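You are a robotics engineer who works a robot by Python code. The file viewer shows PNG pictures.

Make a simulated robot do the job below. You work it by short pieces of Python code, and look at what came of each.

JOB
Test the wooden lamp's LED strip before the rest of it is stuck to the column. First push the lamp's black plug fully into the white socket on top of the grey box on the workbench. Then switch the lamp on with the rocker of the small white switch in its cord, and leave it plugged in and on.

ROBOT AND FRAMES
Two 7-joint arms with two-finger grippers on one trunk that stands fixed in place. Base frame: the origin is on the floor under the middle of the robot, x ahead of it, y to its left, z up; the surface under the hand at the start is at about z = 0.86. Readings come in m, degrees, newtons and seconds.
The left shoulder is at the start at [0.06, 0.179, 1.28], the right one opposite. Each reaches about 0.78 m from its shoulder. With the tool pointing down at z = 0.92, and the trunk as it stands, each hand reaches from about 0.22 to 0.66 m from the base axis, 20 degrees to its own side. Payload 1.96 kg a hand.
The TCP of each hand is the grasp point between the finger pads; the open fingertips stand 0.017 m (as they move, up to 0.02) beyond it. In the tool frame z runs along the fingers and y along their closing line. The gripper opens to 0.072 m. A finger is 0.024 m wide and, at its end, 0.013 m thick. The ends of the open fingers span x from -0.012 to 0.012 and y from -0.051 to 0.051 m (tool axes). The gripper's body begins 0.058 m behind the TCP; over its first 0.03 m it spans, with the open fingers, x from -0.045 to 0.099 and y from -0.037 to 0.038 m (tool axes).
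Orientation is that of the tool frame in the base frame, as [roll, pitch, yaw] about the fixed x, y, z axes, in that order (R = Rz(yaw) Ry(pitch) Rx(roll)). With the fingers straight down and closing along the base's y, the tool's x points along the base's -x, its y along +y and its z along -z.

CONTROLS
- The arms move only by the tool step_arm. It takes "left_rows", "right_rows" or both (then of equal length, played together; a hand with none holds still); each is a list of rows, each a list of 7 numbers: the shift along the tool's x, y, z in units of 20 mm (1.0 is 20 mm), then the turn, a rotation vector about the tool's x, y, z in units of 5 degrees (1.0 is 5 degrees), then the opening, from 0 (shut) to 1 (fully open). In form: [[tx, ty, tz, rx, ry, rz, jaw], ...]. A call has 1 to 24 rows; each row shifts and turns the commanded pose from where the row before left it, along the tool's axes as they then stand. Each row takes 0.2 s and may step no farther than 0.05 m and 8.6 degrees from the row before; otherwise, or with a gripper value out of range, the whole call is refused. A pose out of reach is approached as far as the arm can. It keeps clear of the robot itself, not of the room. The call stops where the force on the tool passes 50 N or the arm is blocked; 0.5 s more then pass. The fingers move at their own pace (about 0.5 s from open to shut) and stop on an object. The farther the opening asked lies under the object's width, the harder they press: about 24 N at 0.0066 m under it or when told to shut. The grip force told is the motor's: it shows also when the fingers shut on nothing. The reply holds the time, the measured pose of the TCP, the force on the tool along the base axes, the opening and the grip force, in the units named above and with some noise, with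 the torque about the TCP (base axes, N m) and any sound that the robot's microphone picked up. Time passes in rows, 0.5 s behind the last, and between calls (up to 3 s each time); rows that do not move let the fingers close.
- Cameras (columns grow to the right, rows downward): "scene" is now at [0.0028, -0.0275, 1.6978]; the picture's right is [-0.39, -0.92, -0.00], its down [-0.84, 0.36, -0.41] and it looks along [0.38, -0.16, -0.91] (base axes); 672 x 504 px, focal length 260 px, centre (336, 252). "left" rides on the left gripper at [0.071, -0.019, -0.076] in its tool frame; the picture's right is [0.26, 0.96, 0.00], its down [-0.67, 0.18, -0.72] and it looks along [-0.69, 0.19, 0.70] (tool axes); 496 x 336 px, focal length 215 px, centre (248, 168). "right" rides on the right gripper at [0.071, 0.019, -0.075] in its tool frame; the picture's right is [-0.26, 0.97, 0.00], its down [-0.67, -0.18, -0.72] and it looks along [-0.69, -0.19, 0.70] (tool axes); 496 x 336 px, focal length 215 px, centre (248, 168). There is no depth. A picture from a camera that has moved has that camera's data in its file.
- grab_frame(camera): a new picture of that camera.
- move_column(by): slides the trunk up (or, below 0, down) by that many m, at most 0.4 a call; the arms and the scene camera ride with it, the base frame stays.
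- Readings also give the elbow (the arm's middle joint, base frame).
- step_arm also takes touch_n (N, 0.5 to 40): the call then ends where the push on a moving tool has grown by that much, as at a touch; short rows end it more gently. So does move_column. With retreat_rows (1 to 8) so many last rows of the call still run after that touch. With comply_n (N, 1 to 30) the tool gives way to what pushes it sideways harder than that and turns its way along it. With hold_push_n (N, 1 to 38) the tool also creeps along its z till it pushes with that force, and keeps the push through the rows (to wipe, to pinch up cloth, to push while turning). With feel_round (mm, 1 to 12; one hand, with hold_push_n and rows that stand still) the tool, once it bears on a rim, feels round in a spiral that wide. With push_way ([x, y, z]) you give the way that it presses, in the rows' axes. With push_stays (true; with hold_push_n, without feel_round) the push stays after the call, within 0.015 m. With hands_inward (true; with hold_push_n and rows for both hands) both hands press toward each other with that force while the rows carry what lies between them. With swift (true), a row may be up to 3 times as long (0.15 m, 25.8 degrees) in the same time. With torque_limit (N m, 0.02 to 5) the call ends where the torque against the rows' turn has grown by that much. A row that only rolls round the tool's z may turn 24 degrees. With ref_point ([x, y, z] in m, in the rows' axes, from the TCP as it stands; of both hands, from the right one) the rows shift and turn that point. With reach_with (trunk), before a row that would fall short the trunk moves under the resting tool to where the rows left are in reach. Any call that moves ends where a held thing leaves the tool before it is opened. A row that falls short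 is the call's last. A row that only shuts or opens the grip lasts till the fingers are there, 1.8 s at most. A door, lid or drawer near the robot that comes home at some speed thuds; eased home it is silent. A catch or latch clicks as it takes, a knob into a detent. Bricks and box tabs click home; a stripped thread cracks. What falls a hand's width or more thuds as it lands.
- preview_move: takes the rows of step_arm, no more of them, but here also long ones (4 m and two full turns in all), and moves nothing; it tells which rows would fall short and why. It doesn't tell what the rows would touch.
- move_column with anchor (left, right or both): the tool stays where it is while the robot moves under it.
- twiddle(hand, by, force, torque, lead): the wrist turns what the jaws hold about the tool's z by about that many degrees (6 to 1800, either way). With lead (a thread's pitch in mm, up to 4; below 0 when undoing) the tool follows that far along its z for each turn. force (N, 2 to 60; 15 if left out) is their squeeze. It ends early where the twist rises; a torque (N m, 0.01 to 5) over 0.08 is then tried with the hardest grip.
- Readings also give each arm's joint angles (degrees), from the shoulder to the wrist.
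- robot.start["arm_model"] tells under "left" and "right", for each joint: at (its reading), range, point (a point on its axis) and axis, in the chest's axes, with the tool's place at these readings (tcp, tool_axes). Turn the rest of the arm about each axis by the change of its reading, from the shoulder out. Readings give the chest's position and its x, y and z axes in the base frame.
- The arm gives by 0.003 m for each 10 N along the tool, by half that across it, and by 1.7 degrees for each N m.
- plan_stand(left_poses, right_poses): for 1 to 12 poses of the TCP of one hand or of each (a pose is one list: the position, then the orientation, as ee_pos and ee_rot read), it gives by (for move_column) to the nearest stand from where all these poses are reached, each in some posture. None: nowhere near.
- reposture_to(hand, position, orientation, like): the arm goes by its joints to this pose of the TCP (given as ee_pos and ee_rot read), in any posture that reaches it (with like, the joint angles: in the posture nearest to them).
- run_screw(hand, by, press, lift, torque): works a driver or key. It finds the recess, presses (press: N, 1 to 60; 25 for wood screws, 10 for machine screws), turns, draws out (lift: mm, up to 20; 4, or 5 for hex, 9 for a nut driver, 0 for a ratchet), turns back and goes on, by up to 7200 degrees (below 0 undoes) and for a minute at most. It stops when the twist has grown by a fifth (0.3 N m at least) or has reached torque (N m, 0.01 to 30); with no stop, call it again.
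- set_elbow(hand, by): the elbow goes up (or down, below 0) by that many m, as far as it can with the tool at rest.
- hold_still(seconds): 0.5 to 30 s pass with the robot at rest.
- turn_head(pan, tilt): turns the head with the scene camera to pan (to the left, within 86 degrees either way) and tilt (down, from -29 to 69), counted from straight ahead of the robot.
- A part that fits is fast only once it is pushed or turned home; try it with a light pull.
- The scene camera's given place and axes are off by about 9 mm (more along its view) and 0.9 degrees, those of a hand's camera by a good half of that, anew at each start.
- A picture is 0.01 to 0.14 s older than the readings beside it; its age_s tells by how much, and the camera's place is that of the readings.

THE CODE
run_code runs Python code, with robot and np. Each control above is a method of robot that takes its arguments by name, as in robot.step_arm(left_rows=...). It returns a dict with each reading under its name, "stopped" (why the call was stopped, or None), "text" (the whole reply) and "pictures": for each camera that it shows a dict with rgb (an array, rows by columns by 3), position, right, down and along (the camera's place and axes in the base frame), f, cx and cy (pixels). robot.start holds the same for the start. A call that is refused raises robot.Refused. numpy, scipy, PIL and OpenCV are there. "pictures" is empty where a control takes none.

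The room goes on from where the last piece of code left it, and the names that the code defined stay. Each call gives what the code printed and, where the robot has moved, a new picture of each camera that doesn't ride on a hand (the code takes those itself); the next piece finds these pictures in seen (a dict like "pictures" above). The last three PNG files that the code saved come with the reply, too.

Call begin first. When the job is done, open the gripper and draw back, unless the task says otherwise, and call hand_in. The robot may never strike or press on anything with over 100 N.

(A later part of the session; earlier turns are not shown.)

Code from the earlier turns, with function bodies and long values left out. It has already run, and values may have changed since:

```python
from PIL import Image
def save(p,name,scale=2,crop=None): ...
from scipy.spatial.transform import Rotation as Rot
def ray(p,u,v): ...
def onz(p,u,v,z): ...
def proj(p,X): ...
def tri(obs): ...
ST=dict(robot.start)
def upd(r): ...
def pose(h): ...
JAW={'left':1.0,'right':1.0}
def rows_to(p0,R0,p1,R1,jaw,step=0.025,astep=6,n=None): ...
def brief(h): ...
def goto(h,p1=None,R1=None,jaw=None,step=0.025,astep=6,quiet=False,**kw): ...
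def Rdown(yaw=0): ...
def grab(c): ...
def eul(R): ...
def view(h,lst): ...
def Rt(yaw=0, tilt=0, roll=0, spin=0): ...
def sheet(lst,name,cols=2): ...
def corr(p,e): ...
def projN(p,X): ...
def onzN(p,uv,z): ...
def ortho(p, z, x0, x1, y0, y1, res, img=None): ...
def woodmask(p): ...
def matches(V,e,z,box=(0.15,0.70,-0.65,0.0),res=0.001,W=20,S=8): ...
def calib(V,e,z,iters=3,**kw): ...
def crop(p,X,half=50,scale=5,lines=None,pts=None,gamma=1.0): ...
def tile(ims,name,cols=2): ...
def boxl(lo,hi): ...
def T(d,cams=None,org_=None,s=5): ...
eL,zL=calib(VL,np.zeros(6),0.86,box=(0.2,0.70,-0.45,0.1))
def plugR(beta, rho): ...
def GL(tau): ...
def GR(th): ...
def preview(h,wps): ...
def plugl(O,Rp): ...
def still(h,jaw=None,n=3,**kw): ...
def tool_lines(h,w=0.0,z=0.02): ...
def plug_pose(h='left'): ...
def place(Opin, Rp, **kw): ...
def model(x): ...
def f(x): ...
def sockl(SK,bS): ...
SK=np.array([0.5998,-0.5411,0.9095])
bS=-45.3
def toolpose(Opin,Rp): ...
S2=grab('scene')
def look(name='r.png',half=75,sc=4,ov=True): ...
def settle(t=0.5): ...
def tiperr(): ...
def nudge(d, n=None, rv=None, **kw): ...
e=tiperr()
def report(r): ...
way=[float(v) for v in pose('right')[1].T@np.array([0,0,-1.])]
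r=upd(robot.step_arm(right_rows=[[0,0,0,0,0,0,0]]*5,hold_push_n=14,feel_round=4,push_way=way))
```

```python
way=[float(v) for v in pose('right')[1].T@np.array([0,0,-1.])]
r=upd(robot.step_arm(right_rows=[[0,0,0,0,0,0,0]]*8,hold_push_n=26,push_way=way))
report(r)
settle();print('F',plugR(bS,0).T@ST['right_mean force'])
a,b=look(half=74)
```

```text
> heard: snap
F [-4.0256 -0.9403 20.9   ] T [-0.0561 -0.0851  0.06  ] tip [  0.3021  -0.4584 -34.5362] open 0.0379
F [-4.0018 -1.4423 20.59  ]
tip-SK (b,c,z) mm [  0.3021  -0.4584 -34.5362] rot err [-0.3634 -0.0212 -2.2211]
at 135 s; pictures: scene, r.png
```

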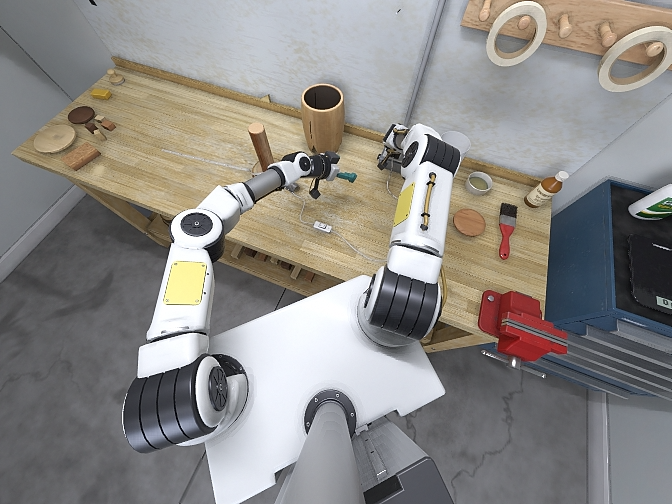

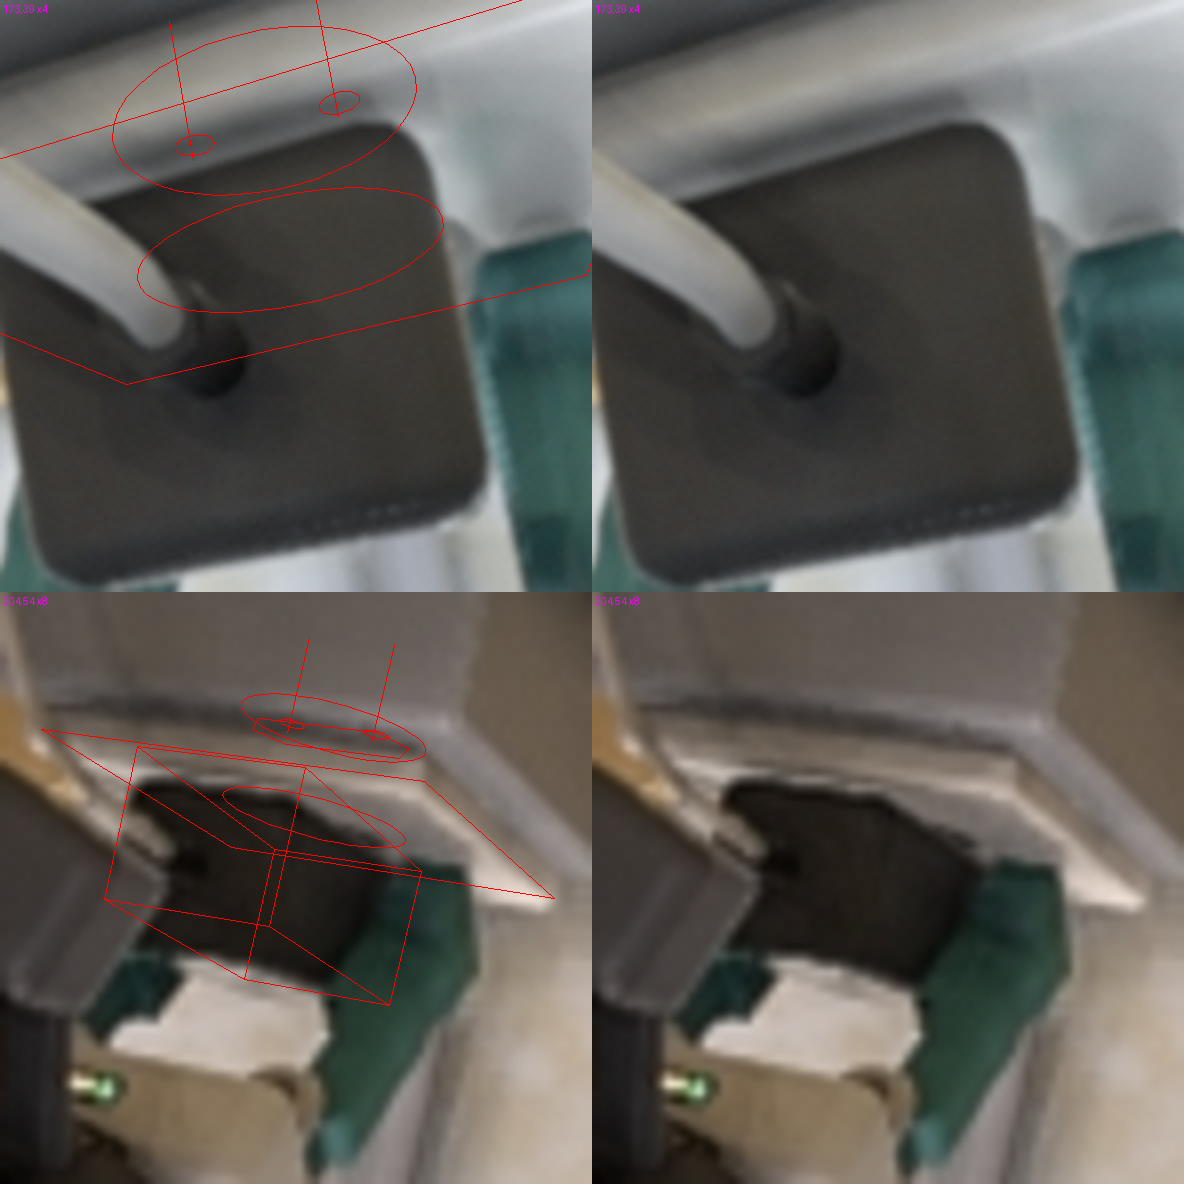

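```python
nudge([-0.4,-0.1,2.5])
if ST['right_mean force'][2]>5: nudge([0,0,min(2.0,ST['right_mean force'][2]*0.15)])
r=still('right',0.8,4)
pp,RR=pose('right')
r=goto('right',pp-RR[:,2]*0.02+[0,0,0.005],RR,step=0.005,touch_n=4)
settle()
a,b=look(half=100,sc=3,ov=False)
```

```text
stopped None F [-2.4086  0.8359 16.3   ] tip [  0.3014  -0.6245 -34.6387]
  settled tip [  0.3014  -0.6245 -34.6387] F [-2.5085  1.0051 16.91  ] T [ 0.0503 -0.1482  0.03  ] open 0.0379
stopped None F [-2.122   0.1303 13.8   ] tip [  0.3014  -0.6245 -34.6387]
  settled tip [  0.3014  -0.6245 -34.6387] F [-2.1485 -0.2092 13.21  ] T [ 0.1069 -0.1621  0.02  ] open 0.0379
right pos [0.5972, -0.5401, 0.937] rot [179.5, 41.7, 133.7] F [0.5, 0.1, -1.0] T [0.01, 0.0, 0.0] open 0.0578 grip 0.1 J [41.3, 74.6, 18.9, 59.5, 96.8, -19.8, -102.3] stopped None
right pos [0.5893, -0.5307, 0.9505] rot [179.7, 41.0, 133.8] F [0.2, -0.6, 0.3] T [-0.03, 0.02, -0.03] open 0.0578 grip 0.1 J [41.3, 69.7, 17.8, 66.0, 95.0, -19.6, -98.3] stopped None
tip-SK (b,c,z) mm [-13.0484   0.591  -20.6743] rot err [-0.575   0.0704 -1.3171]
at 142 s; pictures: scene, r.png
```

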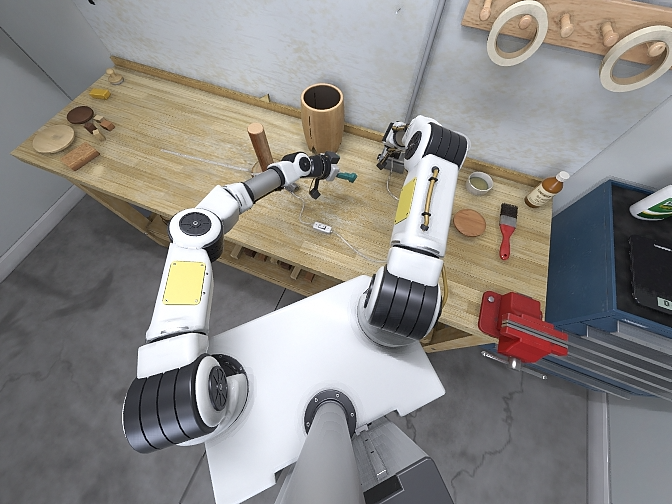

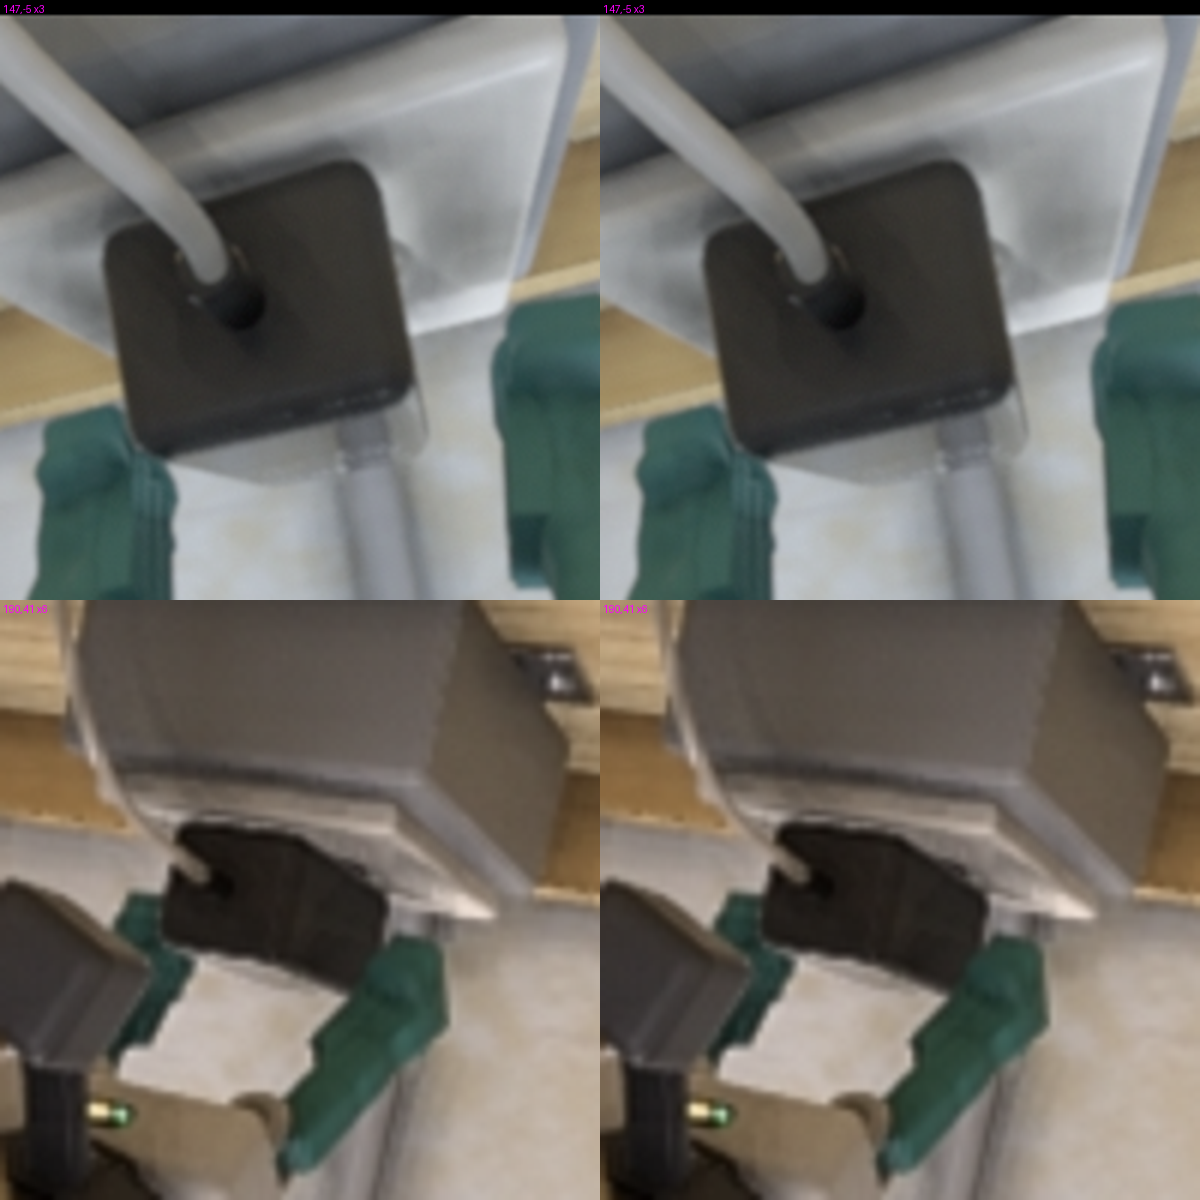

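```python
RRp=Rt(bS,38)
corner=np.array([0.011,0,0.0195])
def corner_at(z): return np.array([SK[0],SK[1],z])-RRp@corner
r=goto('right',corner_at(0.975)+[-0.008,0.008,0],RRp,step=0.008,touch_n=4)
r=still('right',0.0,4)
r=goto('right',corner_at(0.958),RRp,step=0.005,touch_n=4)
Lb=corr(grab('left'),eL)
r=goto('right',corner_at(0.935),RRp,step=0.0015,touch_n=3)
settle()
def cz():
    pp,RR=pose('right');c=pp+RR@corner;print('corner-SK',plugR(bS,0).T@(c-SK)*1000,'F',plugR(bS,0).T@ST['right_mean force'])
cz()
a,b=look(half=100,sc=3,ov=False)
```

```text
right pos [0.5867, -0.5316, 0.9975] rot [179.6, 38.3, 134.7] F [-1.0, -0.6, -0.2] T [0.0, 0.0, 0.01] open 0.0578 grip 0.1 J [47.4, 64.8, 27.5, 68.1, 105.2, -25.9, -115.3] stopped None
right pos [0.5876, -0.5318, 0.9978] rot [179.7, 38.1, 135.0] F [-0.3, -0.5, -0.1] T [-0.03, 0.01, -0.01] open 0.0 grip 22.4 J [47.6, 65.0, 27.9, 67.8, 105.6, -26.4, -116.0] stopped None
right pos [0.5976, -0.5389, 0.9808] rot [179.8, 37.9, 134.4] F [0.0, 0.2, 0.0] T [0.0, -0.01, -0.01] open 0.0 grip 22.6 J [46.6, 70.4, 28.8, 60.9, 106.5, -27.5, -119.1] stopped None
right pos [0.5984, -0.5383, 0.9647] rot [179.8, 38.0, 134.3] F [-0.9, -0.6, 1.8] T [-0.02, 0.0, 0.01] open 0.0 grip 19.5 J [45.8, 72.7, 27.8, 59.3, 105.2, -26.4, -117.7] stopped stopped in row 13 (right hand): the force on the tool changed by as much as was asked; the commanded pose now lies on the row's line, as far along as the tool got
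corner-SK [ 0.3626  1.0192 33.0616] F [ 0.867  -0.8299  1.95  ]
tip-SK (b,c,z) mm [-4.4768  1.751  -6.3798] rot err [-0.5368 -0.4441  1.6802]
at 151 s; pictures: scene, r.png
```

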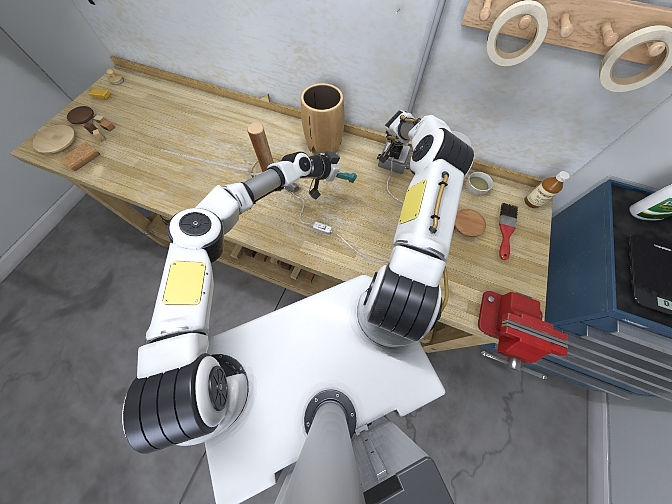

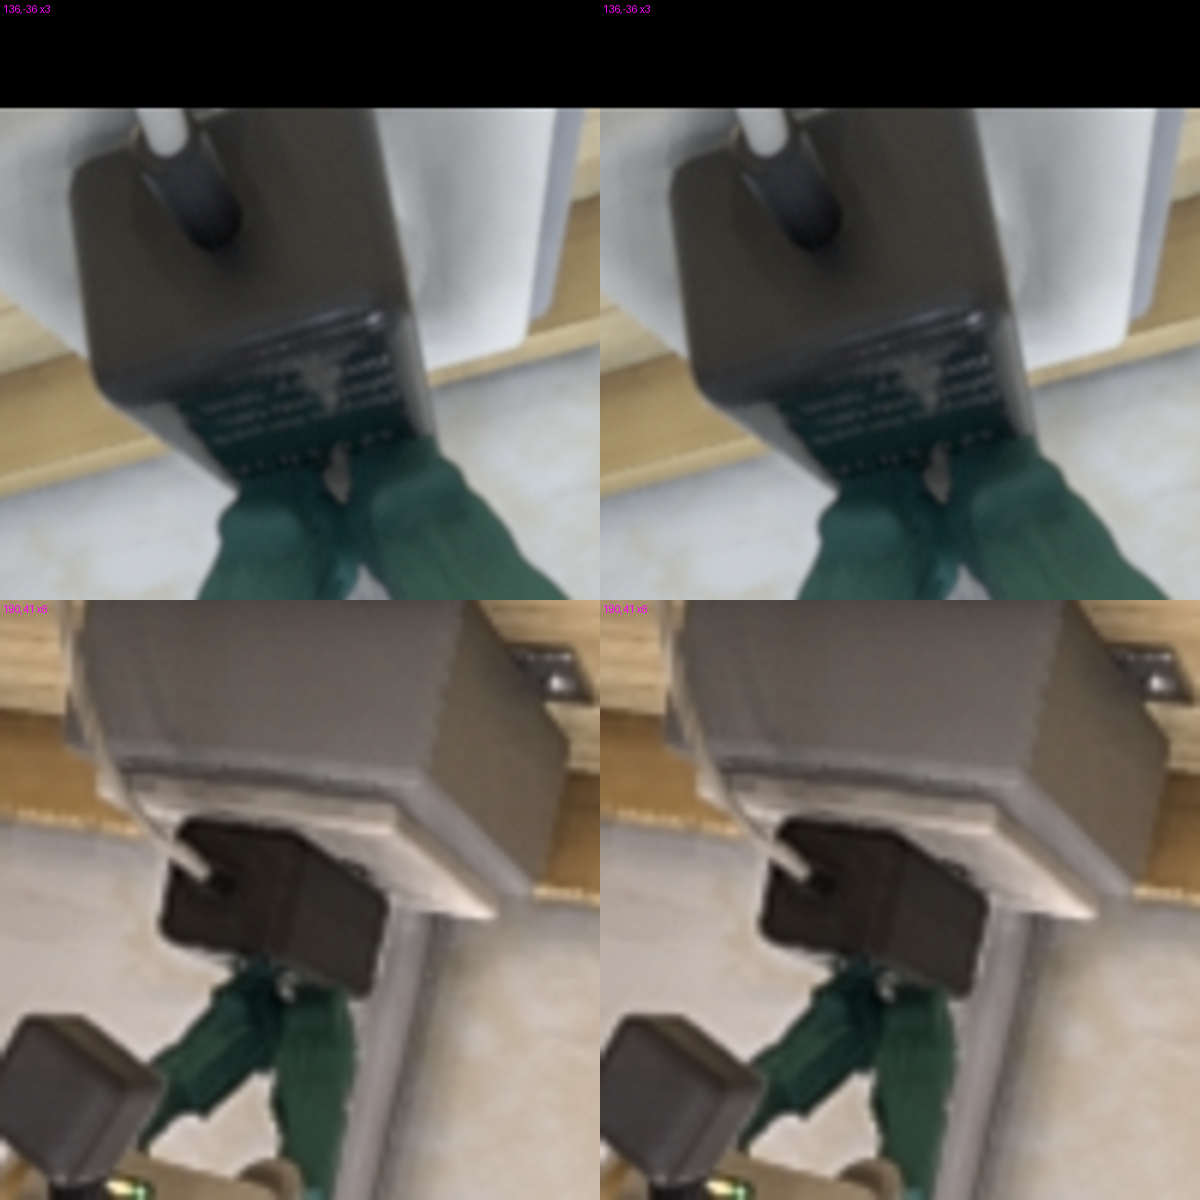

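```python
way=[float(v) for v in pose('right')[1].T@np.array([0,0,-1.])]
r=upd(robot.step_arm(right_rows=[[0,0,0,0,0,0,0]]*8,hold_push_n=30,push_way=way))
report(r);settle();cz()
Lm=corr(grab('left'),eL)
pp,RR=pose('right')
r=goto('right',pp+[0,0,0.012],RR,step=0.003)
r=goto('right',pp+[-0.015,0.015,0.045],RR,step=0.01)
La=corr(grab('left'),eL)
tile([crop(x,SK+[0,0,0.012],32,9) for x in (Lb,Lm,La)],'l.png',2)
```

```text
F [ 1.563 -1.406 29.8  ] T [-0.0207 -0.1062  0.    ] tip [-3.2183  0.5592 -7.9014] open 0.0
corner-SK [ 0.7265  0.0504 31.643 ] F [ 2.307  -1.6921 29.52  ]
right pos [0.5978, -0.539, 0.9635] rot [-179.8, 38.5, 134.7] F [-2.1, -1.1, 7.0] T [0.03, 0.01, 0.03] open 0.0 grip 18.8 J [45.5, 72.9, 27.5, 59.0, 104.3, -26.4, -116.7] stopped None
right pos [0.5832, -0.5234, 1.0065] rot [179.9, 38.9, 134.3] F [0.4, 0.4, 0.7] T [-0.01, 0.01, 0.0] open 0.0 grip 22.5 J [47.1, 61.5, 26.6, 72.7, 102.0, -25.5, -109.6] stopped None
at 156 s; pictures: scene, l.png
```

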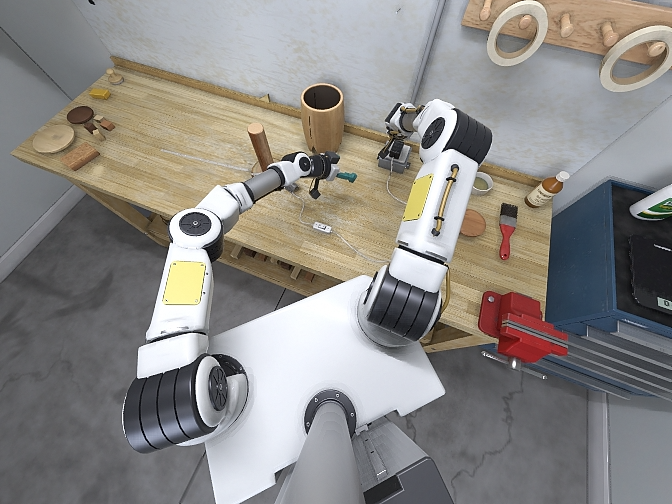

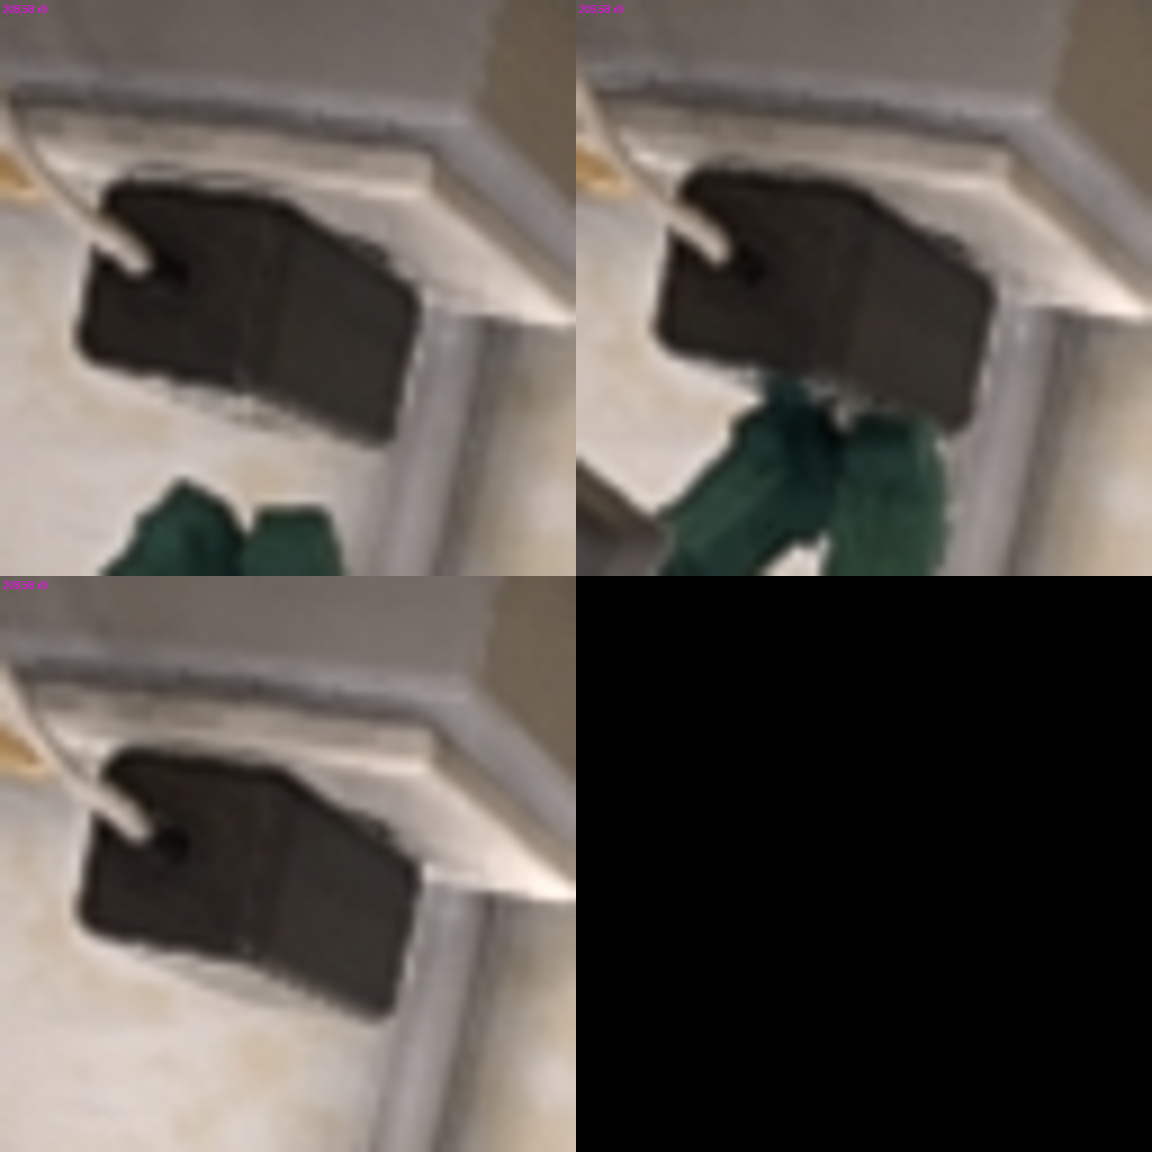

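```python
r=goto('left',[0.45,-0.20,1.02],Rt(-60,25),step=0.015,astep=4)
r=goto('right',[0.47,-0.43,1.05],Rt(-25,20),step=0.015,astep=4)
r=goto('right',[0.40,-0.40,1.05],Rt(10,10),step=0.015,astep=5)
W=[]
for p_,R__ in [([0.41,-0.16,0.95],Rt(-60,0)),([0.40,-0.20,0.95],Rt(0,0)),([0.35,-0.09,0.96],Rt(-55,10))]:
    r=goto('left',p_,R__,step=0.015,astep=5);settle();W.append(corr(grab('left'),eL))
SWI=np.array([0.4233,-0.1745,0.8839]);SWO=np.array([0.4325,-0.1651,0.8808])
tile([crop(w,[0.427,-0.17,0.877],50,6,pts=[SWI,SWO,[0.4122,-0.1859,0.8782],[0.4422,-0.1551,0.8784]]) for w in W],'l.png')
save(W[1],'l2.png')
```

```text
left pos [0.4495, -0.2011, 1.0207] rot [-179.9, 25.2, 120.1] F [-0.7, -0.2, -0.2] T [-0.02, 0.01, 0.02] open 0.0719 grip 0.0 J [-16.1, 51.1, 35.0, 89.2, -38.8, 25.8, 6.8] stopped None
right pos [0.4712, -0.4294, 1.05] rot [-179.8, 20.1, 154.9] F [-0.4, -0.4, -0.7] T [0.02, 0.01, 0.0] open 0.0 grip 22.0 J [72.9, 44.7, 51.2, 104.2, 122.6, -35.2, -146.6] stopped None
right pos [0.4047, -0.4016, 1.0499] rot [-179.9, 10.8, -172.5] F [-0.1, -0.1, -0.2] T [-0.03, 0.02, -0.02] open 0.0 grip 21.9 J [98.2, 87.1, 90.9, 113.1, 91.3, -78.8, -172.4] stopped None
left pos [0.4111, -0.1605, 0.9507] rot [179.8, 0.0, 120.1] F [-0.1, -0.2, -0.4] T [0.03, -0.02, 0.02] open 0.0719 grip 0.1 J [-22.3, 61.7, 32.2, 79.8, -38.3, 49.6, 6.1] stopped None
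left pos [0.4017, -0.1988, 0.9489] rot [179.8, -0.4, 179.7] F [0.0, -0.3, 0.6] T [-0.01, -0.05, 0.0] open 0.0719 grip 0.1 J [-34.9, 62.4, 20.4, 71.9, -23.6, 50.0, 60.3] stopped None
left pos [0.3467, -0.0911, 0.9616] rot [179.9, 10.3, 125.1] F [-0.4, 0.6, -0.1] T [-0.01, -0.01, -0.02] open 0.0719 grip 0.1 J [-17.2, 41.1, 27.2, 116.8, -44.6, 20.6, 23.1] stopped None
at 173 s; pictures: scene, l.png, l2.png
```

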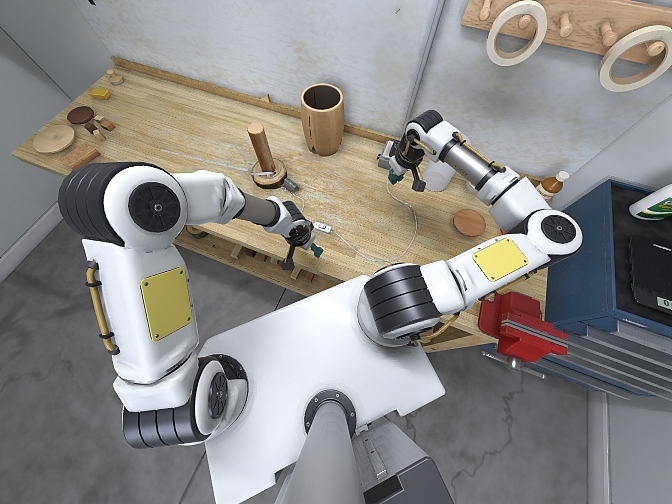

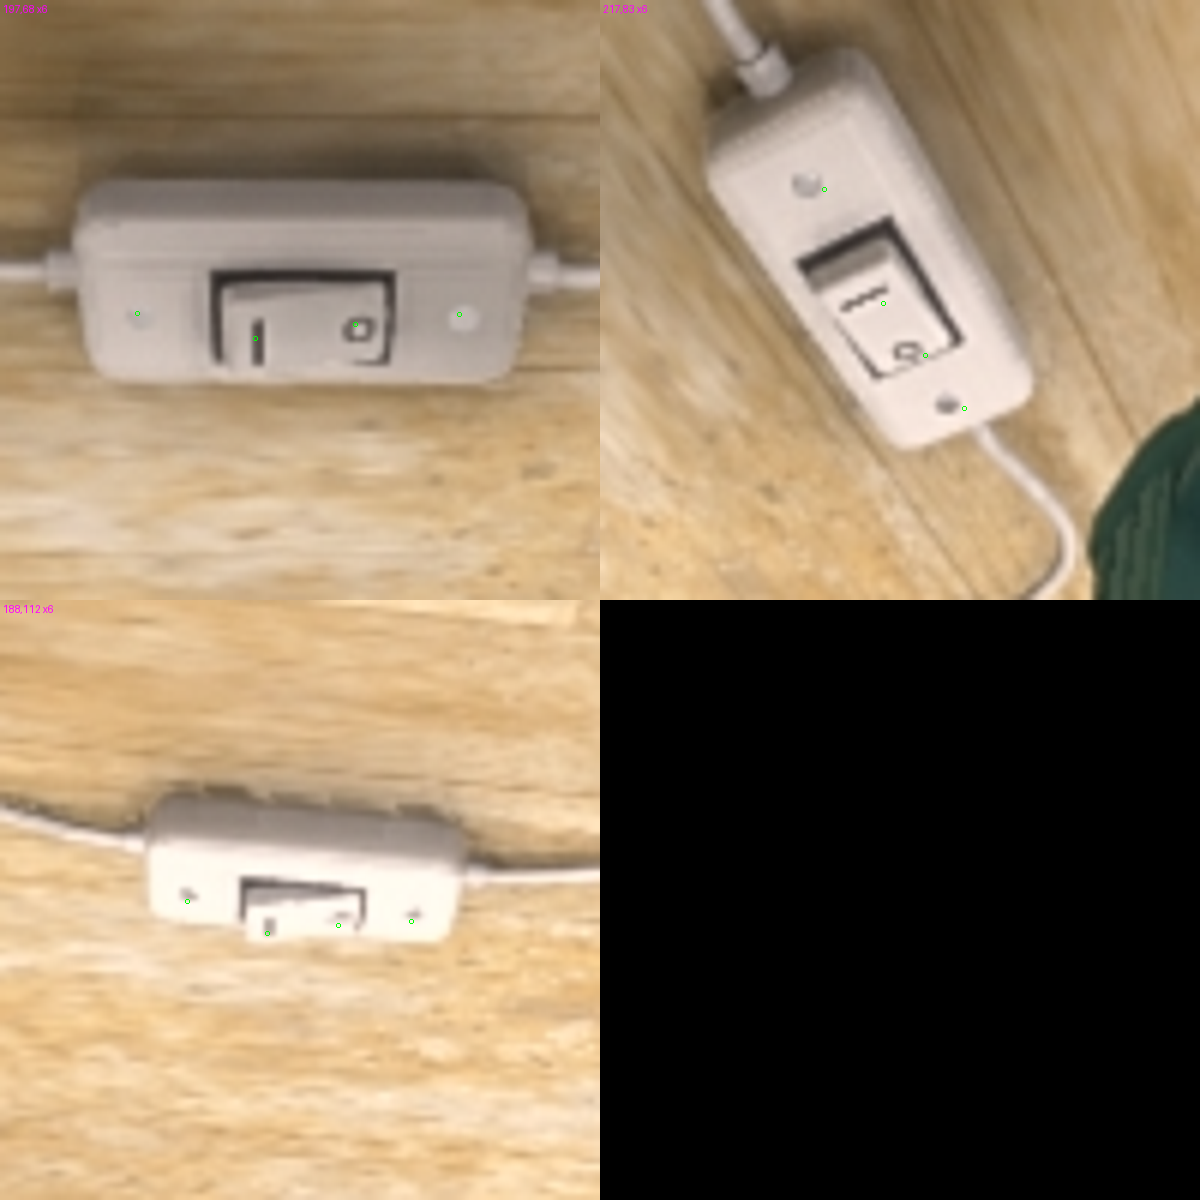

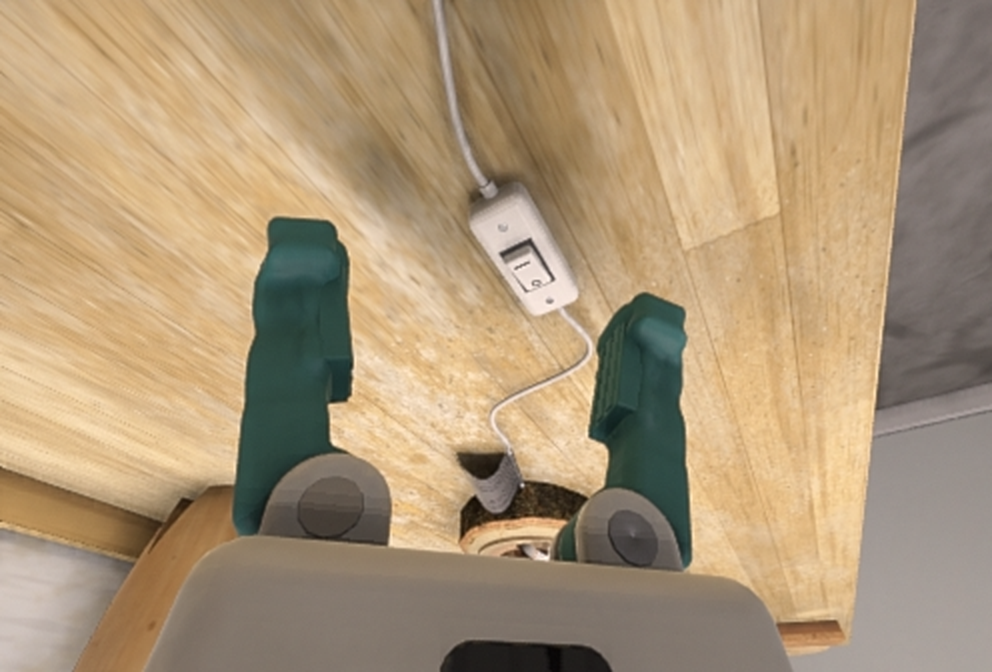

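```python
print(ST['right_elbow'],ST['right_joint angles'],ST['chest position'])
for w in W:
    u,v=proj(w,[0.427,-0.17,0.877]);print(int(u)-50,int(v)-50)
oW={i:(int(proj(w,[0.427,-0.17,0.877])[0])-50,int(proj(w,[0.427,-0.17,0.877])[1])-50,(i%2)*600,(i//2)*600) for i,w in enumerate(W)}
I_=T({0:(258,341),1:(865,298),2:(269,927)},W,oW,6);O_=T({0:(359,329),1:(907,351),2:(341,916)},W,oW,6)
s1=T({0:(140,317),1:(807,184),2:(188,895)},W,oW,6);s2=T({0:(463,317),1:(947,404),2:(414,914)},W,oW,6)
print(I_,O_,s1,s2,sep='\n')
ax=s2[0]-s1[0];print(np.degrees(np.arctan2(ax[1],ax[0])))
print('raised edge',T({0:(229,301),1:(889,262),2:(246,907)},W,oW,6))
save(grab('right'),'r.png')
```

```text
[0.0527, -0.4508, 1.2325] [98.1, 86.9, 91.0, 112.9, 91.5, -79.0, -172.5] [0.0013, -0.0012, 1.2183]
197 68
217 83
188 112
(array([ 0.4253, -0.1763,  0.8807]), np.float64(0.08339158120878665))
(array([ 0.4351, -0.1667,  0.8768]), np.float64(0.3410231187787076))
(array([ 0.4139, -0.1878,  0.8751]), np.float64(0.17188904617194112))
(array([ 0.445 , -0.1565,  0.8745]), np.float64(0.15126199856624112))
45.16444671470958
raised edge (array([ 0.4184, -0.1751,  0.8807]), np.float64(0.6370562072254558))
at 173 s; pictures: r.png
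```

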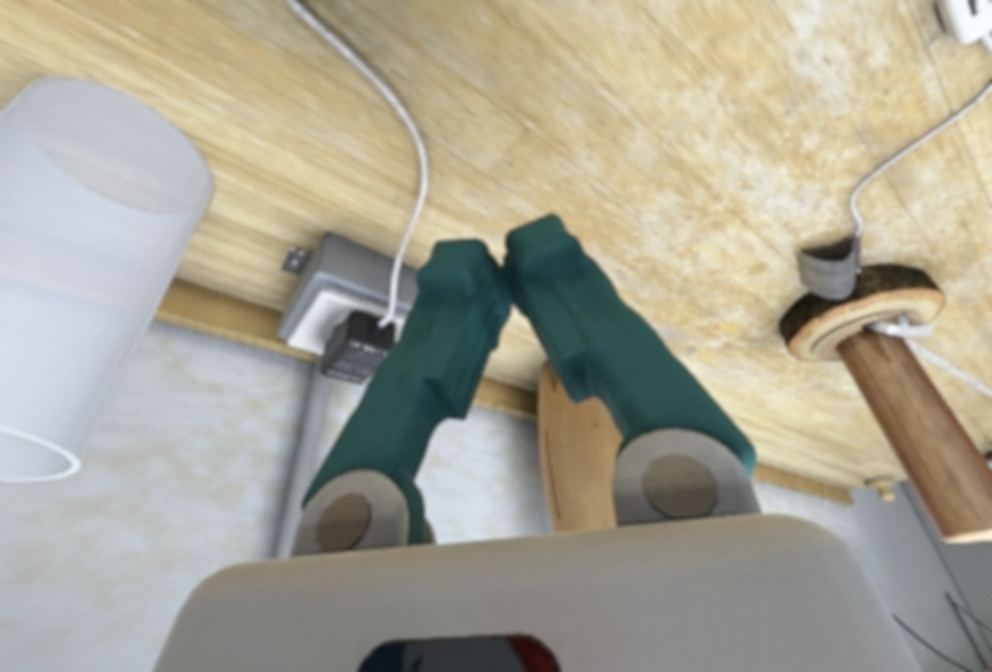

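```python
SI=np.array([0.4246,-0.1757,0.882]);RS=Rt(-45,0)
ftip=np.array([0,0.0395,0.017])
def at(h,ds=0,dl=0): return SI+RS[:,1]*ds+RS[:,0]*dl+[0,0,h]-RS@ftip
r=goto('left',at(0.04,-0.001),RS,step=0.015,astep=5)
r=goto('left',at(0.008,-0.001),RS,step=0.005,touch_n=2)
settle()
def lookS(name='l.png'):
    pp,RR=pose('left');t=pp+RR@ftip
    print('tip-I (x,along,z)mm',RS.T@(t-SI)*1000*[1,1,-1])
    w=corr(grab('left'),eL)
    ln=[[pp+RR@np.array([x,0.0395,0.017]) for x in(-0.012,0.012)]]
    tile([crop(w,SI,75,4,ln,pts=[SI]),crop(w,SI,75,4)],name);return w
w=lookS()
```

```text
left pos [0.3961, -0.2035, 0.9377] rot [180.0, -0.5, 134.9] F [0.0, 0.5, 0.0] T [-0.02, -0.01, -0.01] open 0.0719 grip 0.1 J [-30.8, 66.4, 29.1, 70.7, -34.5, 51.8, 21.5] stopped None
left pos [0.3979, -0.2044, 0.9051] rot [-179.9, 0.4, 134.8] F [-0.1, -0.5, -0.9] T [-0.01, 0.05, 0.01] open 0.0719 grip 0.0 J [-32.0, 70.7, 27.4, 68.5, -35.5, 48.2, 21.8] stopped None
tip-I (x,along,z)mm [-1.6004  0.2252  6.0315]
at 178 s; pictures: scene, l.png
```

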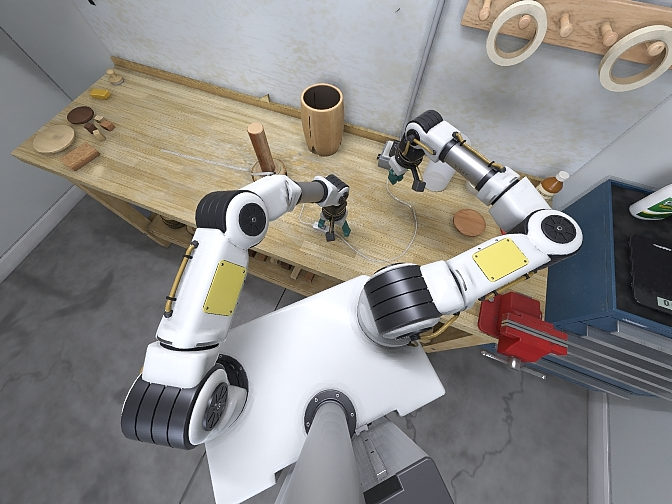

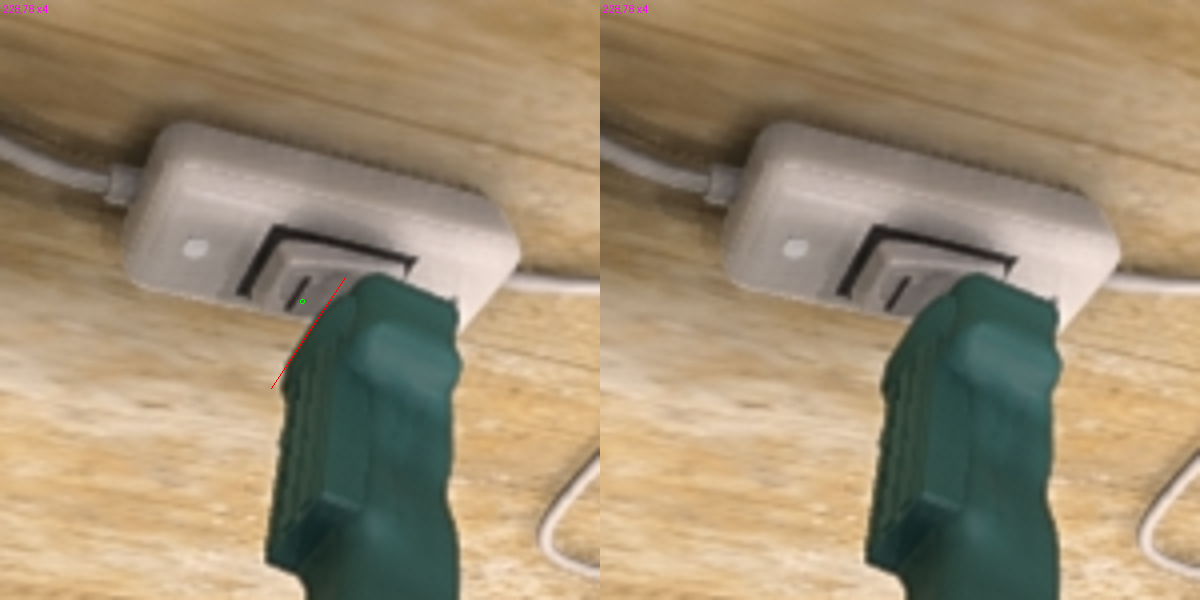

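```python
pp,RR=pose('left')
r=goto('left',pp+RS[:,1]*-0.004+RS[:,0]*0.001+[0,0,-0.001],RR,step=0.002,touch_n=2);settle()
w=lookS('l0.png')
pp,RR=pose('left')
r=goto('left',pp+[0,0,-0.016],RR,step=0.001,touch_n=7)
print([l for l in r['text'].split('\n') if not l.startswith(('left_','right','time','trunk','chest','head'))])
r=settle();print(ST['left_mean force'],[l for l in r['text'].split('\n') if 'heard' in l])
w=lookS()
save(grab('right'),'r.png')
```

```text
left pos [0.3957, -0.2061, 0.9055] rot [-179.9, 0.4, 134.8] F [0.7, 1.3, 0.9] T [-0.01, 0.0, -0.01] open 0.0719 grip 0.1 J [-32.4, 70.6, 27.4, 68.6, -35.4, 48.2, 22.2] stopped None
tip-I (x,along,z)mm [-0.0448 -4.0175  6.8315]
left pos [0.3944, -0.2069, 0.8981] rot [179.7, 0.4, 134.9] F [0.3, 0.4, 0.8] T [0.08, -0.03, 0.06] open 0.0719 grip 0.0 J [-33.0, 71.8, 26.8, 67.7, -35.6, 47.8, 22.4] stopped stopped in row 14 (left hand): the force on the tool changed by as much as was asked; the commanded pose now lies on the row's line, as far along as the tool got
["left joints allow a turn about the tool's z of: [200.0, -190.0]", 'heard: click', "stopped in row 14 (left hand): the force on the tool changed by as much as was asked; the commanded pose now lies on the row's line, as far along as the tool got"]
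[-0.14, 0.51, 1.34] []
tip-I (x,along,z)mm [-1.1354 -3.9283 -0.7614]
at 183 s; pictures: scene, l0.png, l.png, r.png
```

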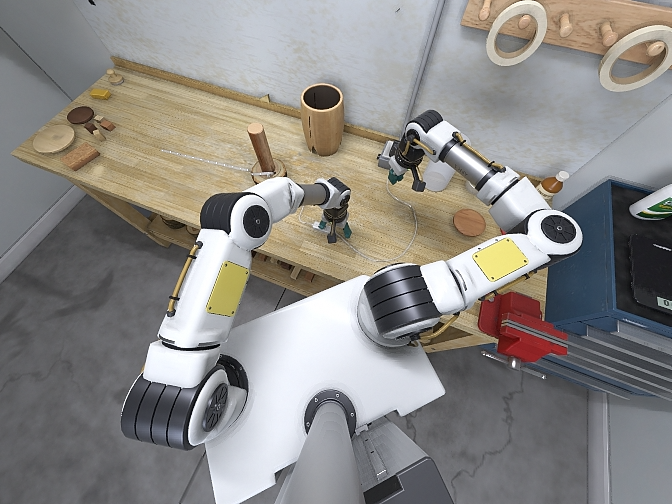

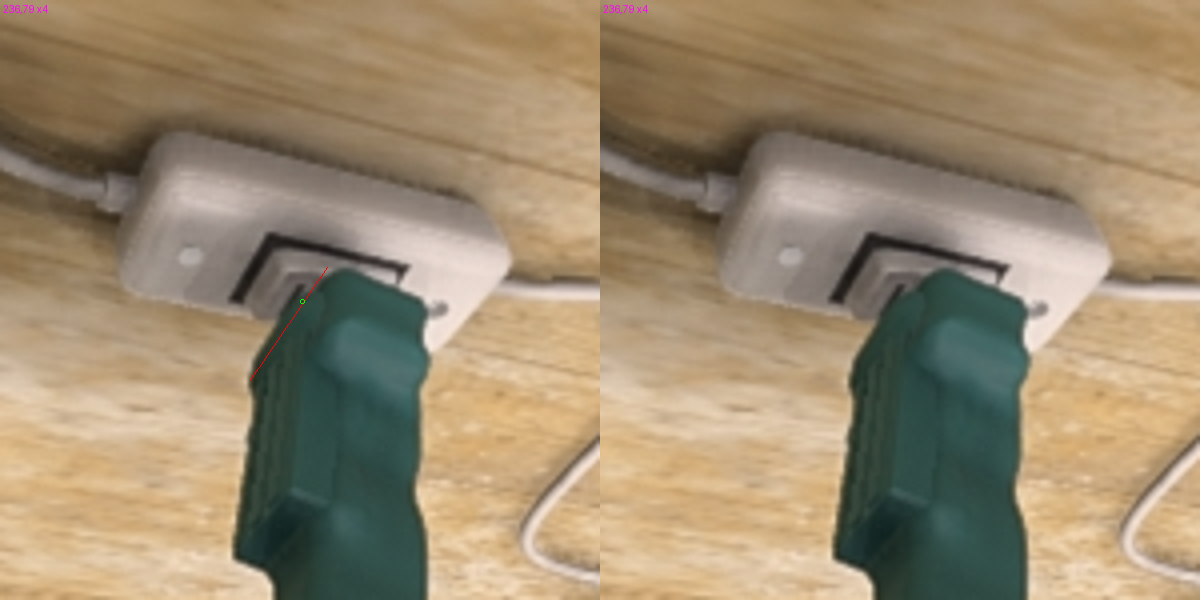

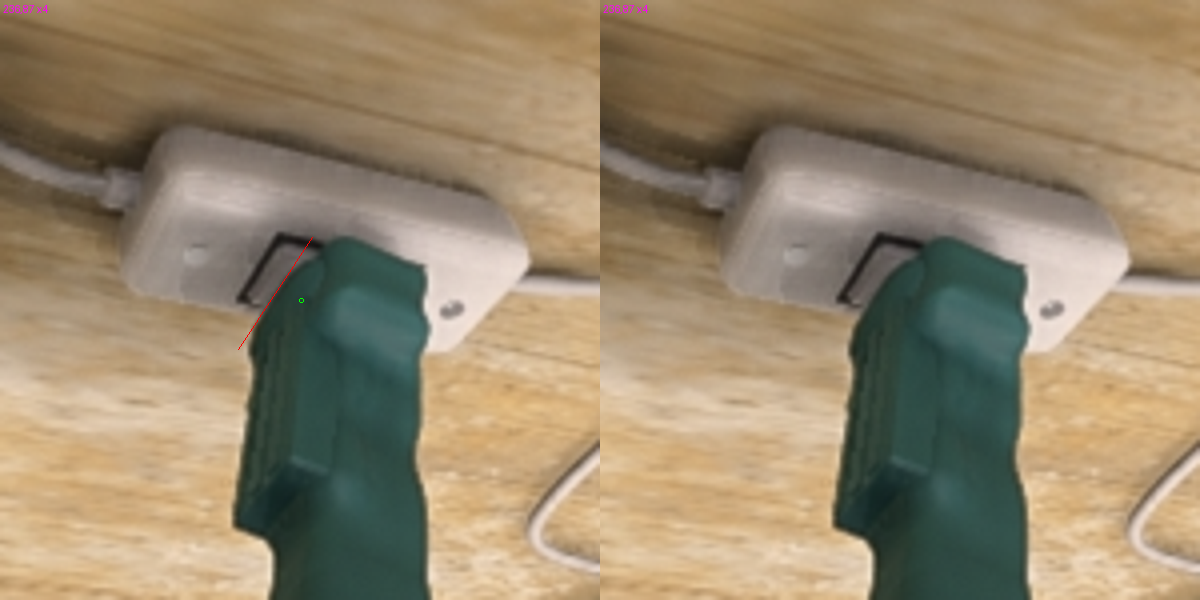

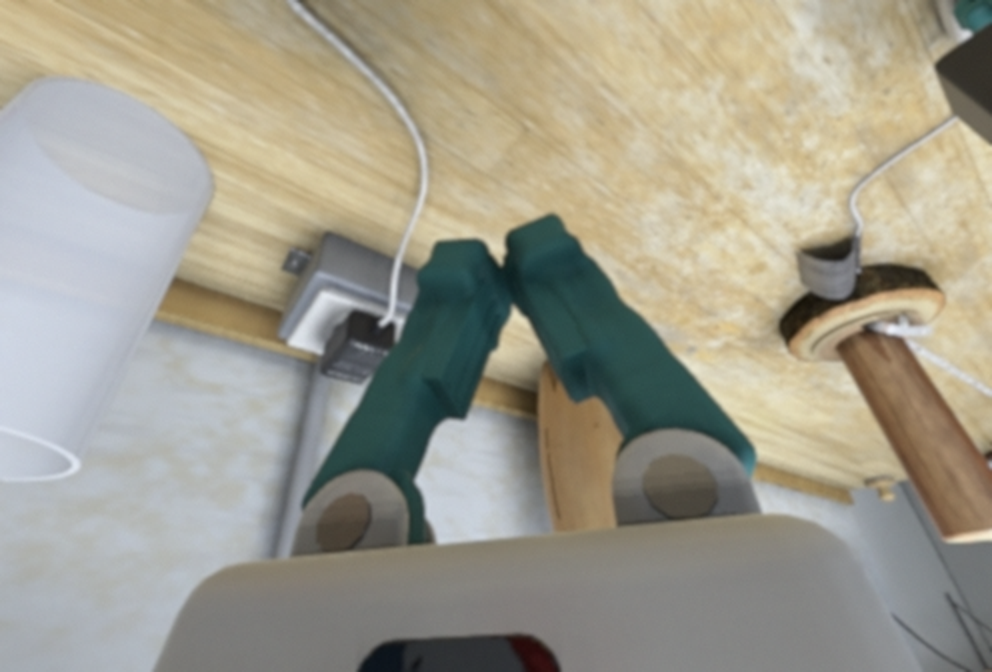

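```python
pp,RR=pose('left')
r=goto('left',pp+[0,0,0.04],RR,step=0.008)
print([l for l in r['text'].split('\n') if 'heard' in l])
r=goto('left',[0.41,-0.16,0.95],Rt(-60,0),step=0.015);settle()
w=corr(grab('left'),eL)
im1=crop(w,[0.427,-0.17,0.877],50,6);im0=crop(W[0],[0.427,-0.17,0.877],50,6)
tile([im0,im1],'l0.png')
r=goto('left',[0.40,-0.05,1.06],Rt(-20,0),step=0.015)
r=goto('left',[0.46,0.0,1.06],Rt(-5,0),step=0.015);settle()
w=grab('left');save(w,'l.png')
S3=grab('scene')
a=Image.fromarray(S2['rgb']).crop((150,120,310,210)).resize((800,450),Image.BICUBIC);b=Image.fromarray(seen['scene']['rgb']).crop((140,110,300,200)).resize((800,450),Image.BICUBIC)
tile([a,b],'s.png',1)
```

```text
left pos [0.3963, -0.2074, 0.937] rot [179.9, 0.4, 135.0] F [0.8, -0.9, -0.3] T [-0.01, 0.03, 0.03] open 0.0719 grip 0.0 J [-31.7, 65.8, 28.1, 71.4, -34.0, 50.2, 22.1] stopped None
[]
left pos [0.4084, -0.1596, 0.9498] rot [-179.8, 0.3, 120.0] F [0.1, 1.0, -0.8] T [0.0, 0.02, 0.0] open 0.0719 grip 0.1 J [-22.9, 60.6, 30.9, 81.1, -36.4, 48.1, 5.3] stopped None
left pos [0.3991, -0.0504, 1.0602] rot [-179.9, 0.3, 160.1] F [0.7, -0.4, 0.1] T [0.01, 0.02, 0.02] open 0.0719 grip 0.0 J [-9.5, 31.2, 29.1, 106.1, -20.0, 47.4, 28.8] stopped None
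left pos [0.4605, 0.0, 1.0597] rot [179.9, -0.6, 174.7] F [0.8, -0.2, 0.1] T [-0.03, 0.0, 0.01] open 0.0719 grip 0.2 J [-3.3, 36.1, 26.0, 97.0, -19.1, 51.7, 31.8] stopped None
at 192 s; pictures: scene, l0.png, l.png, s.png
```

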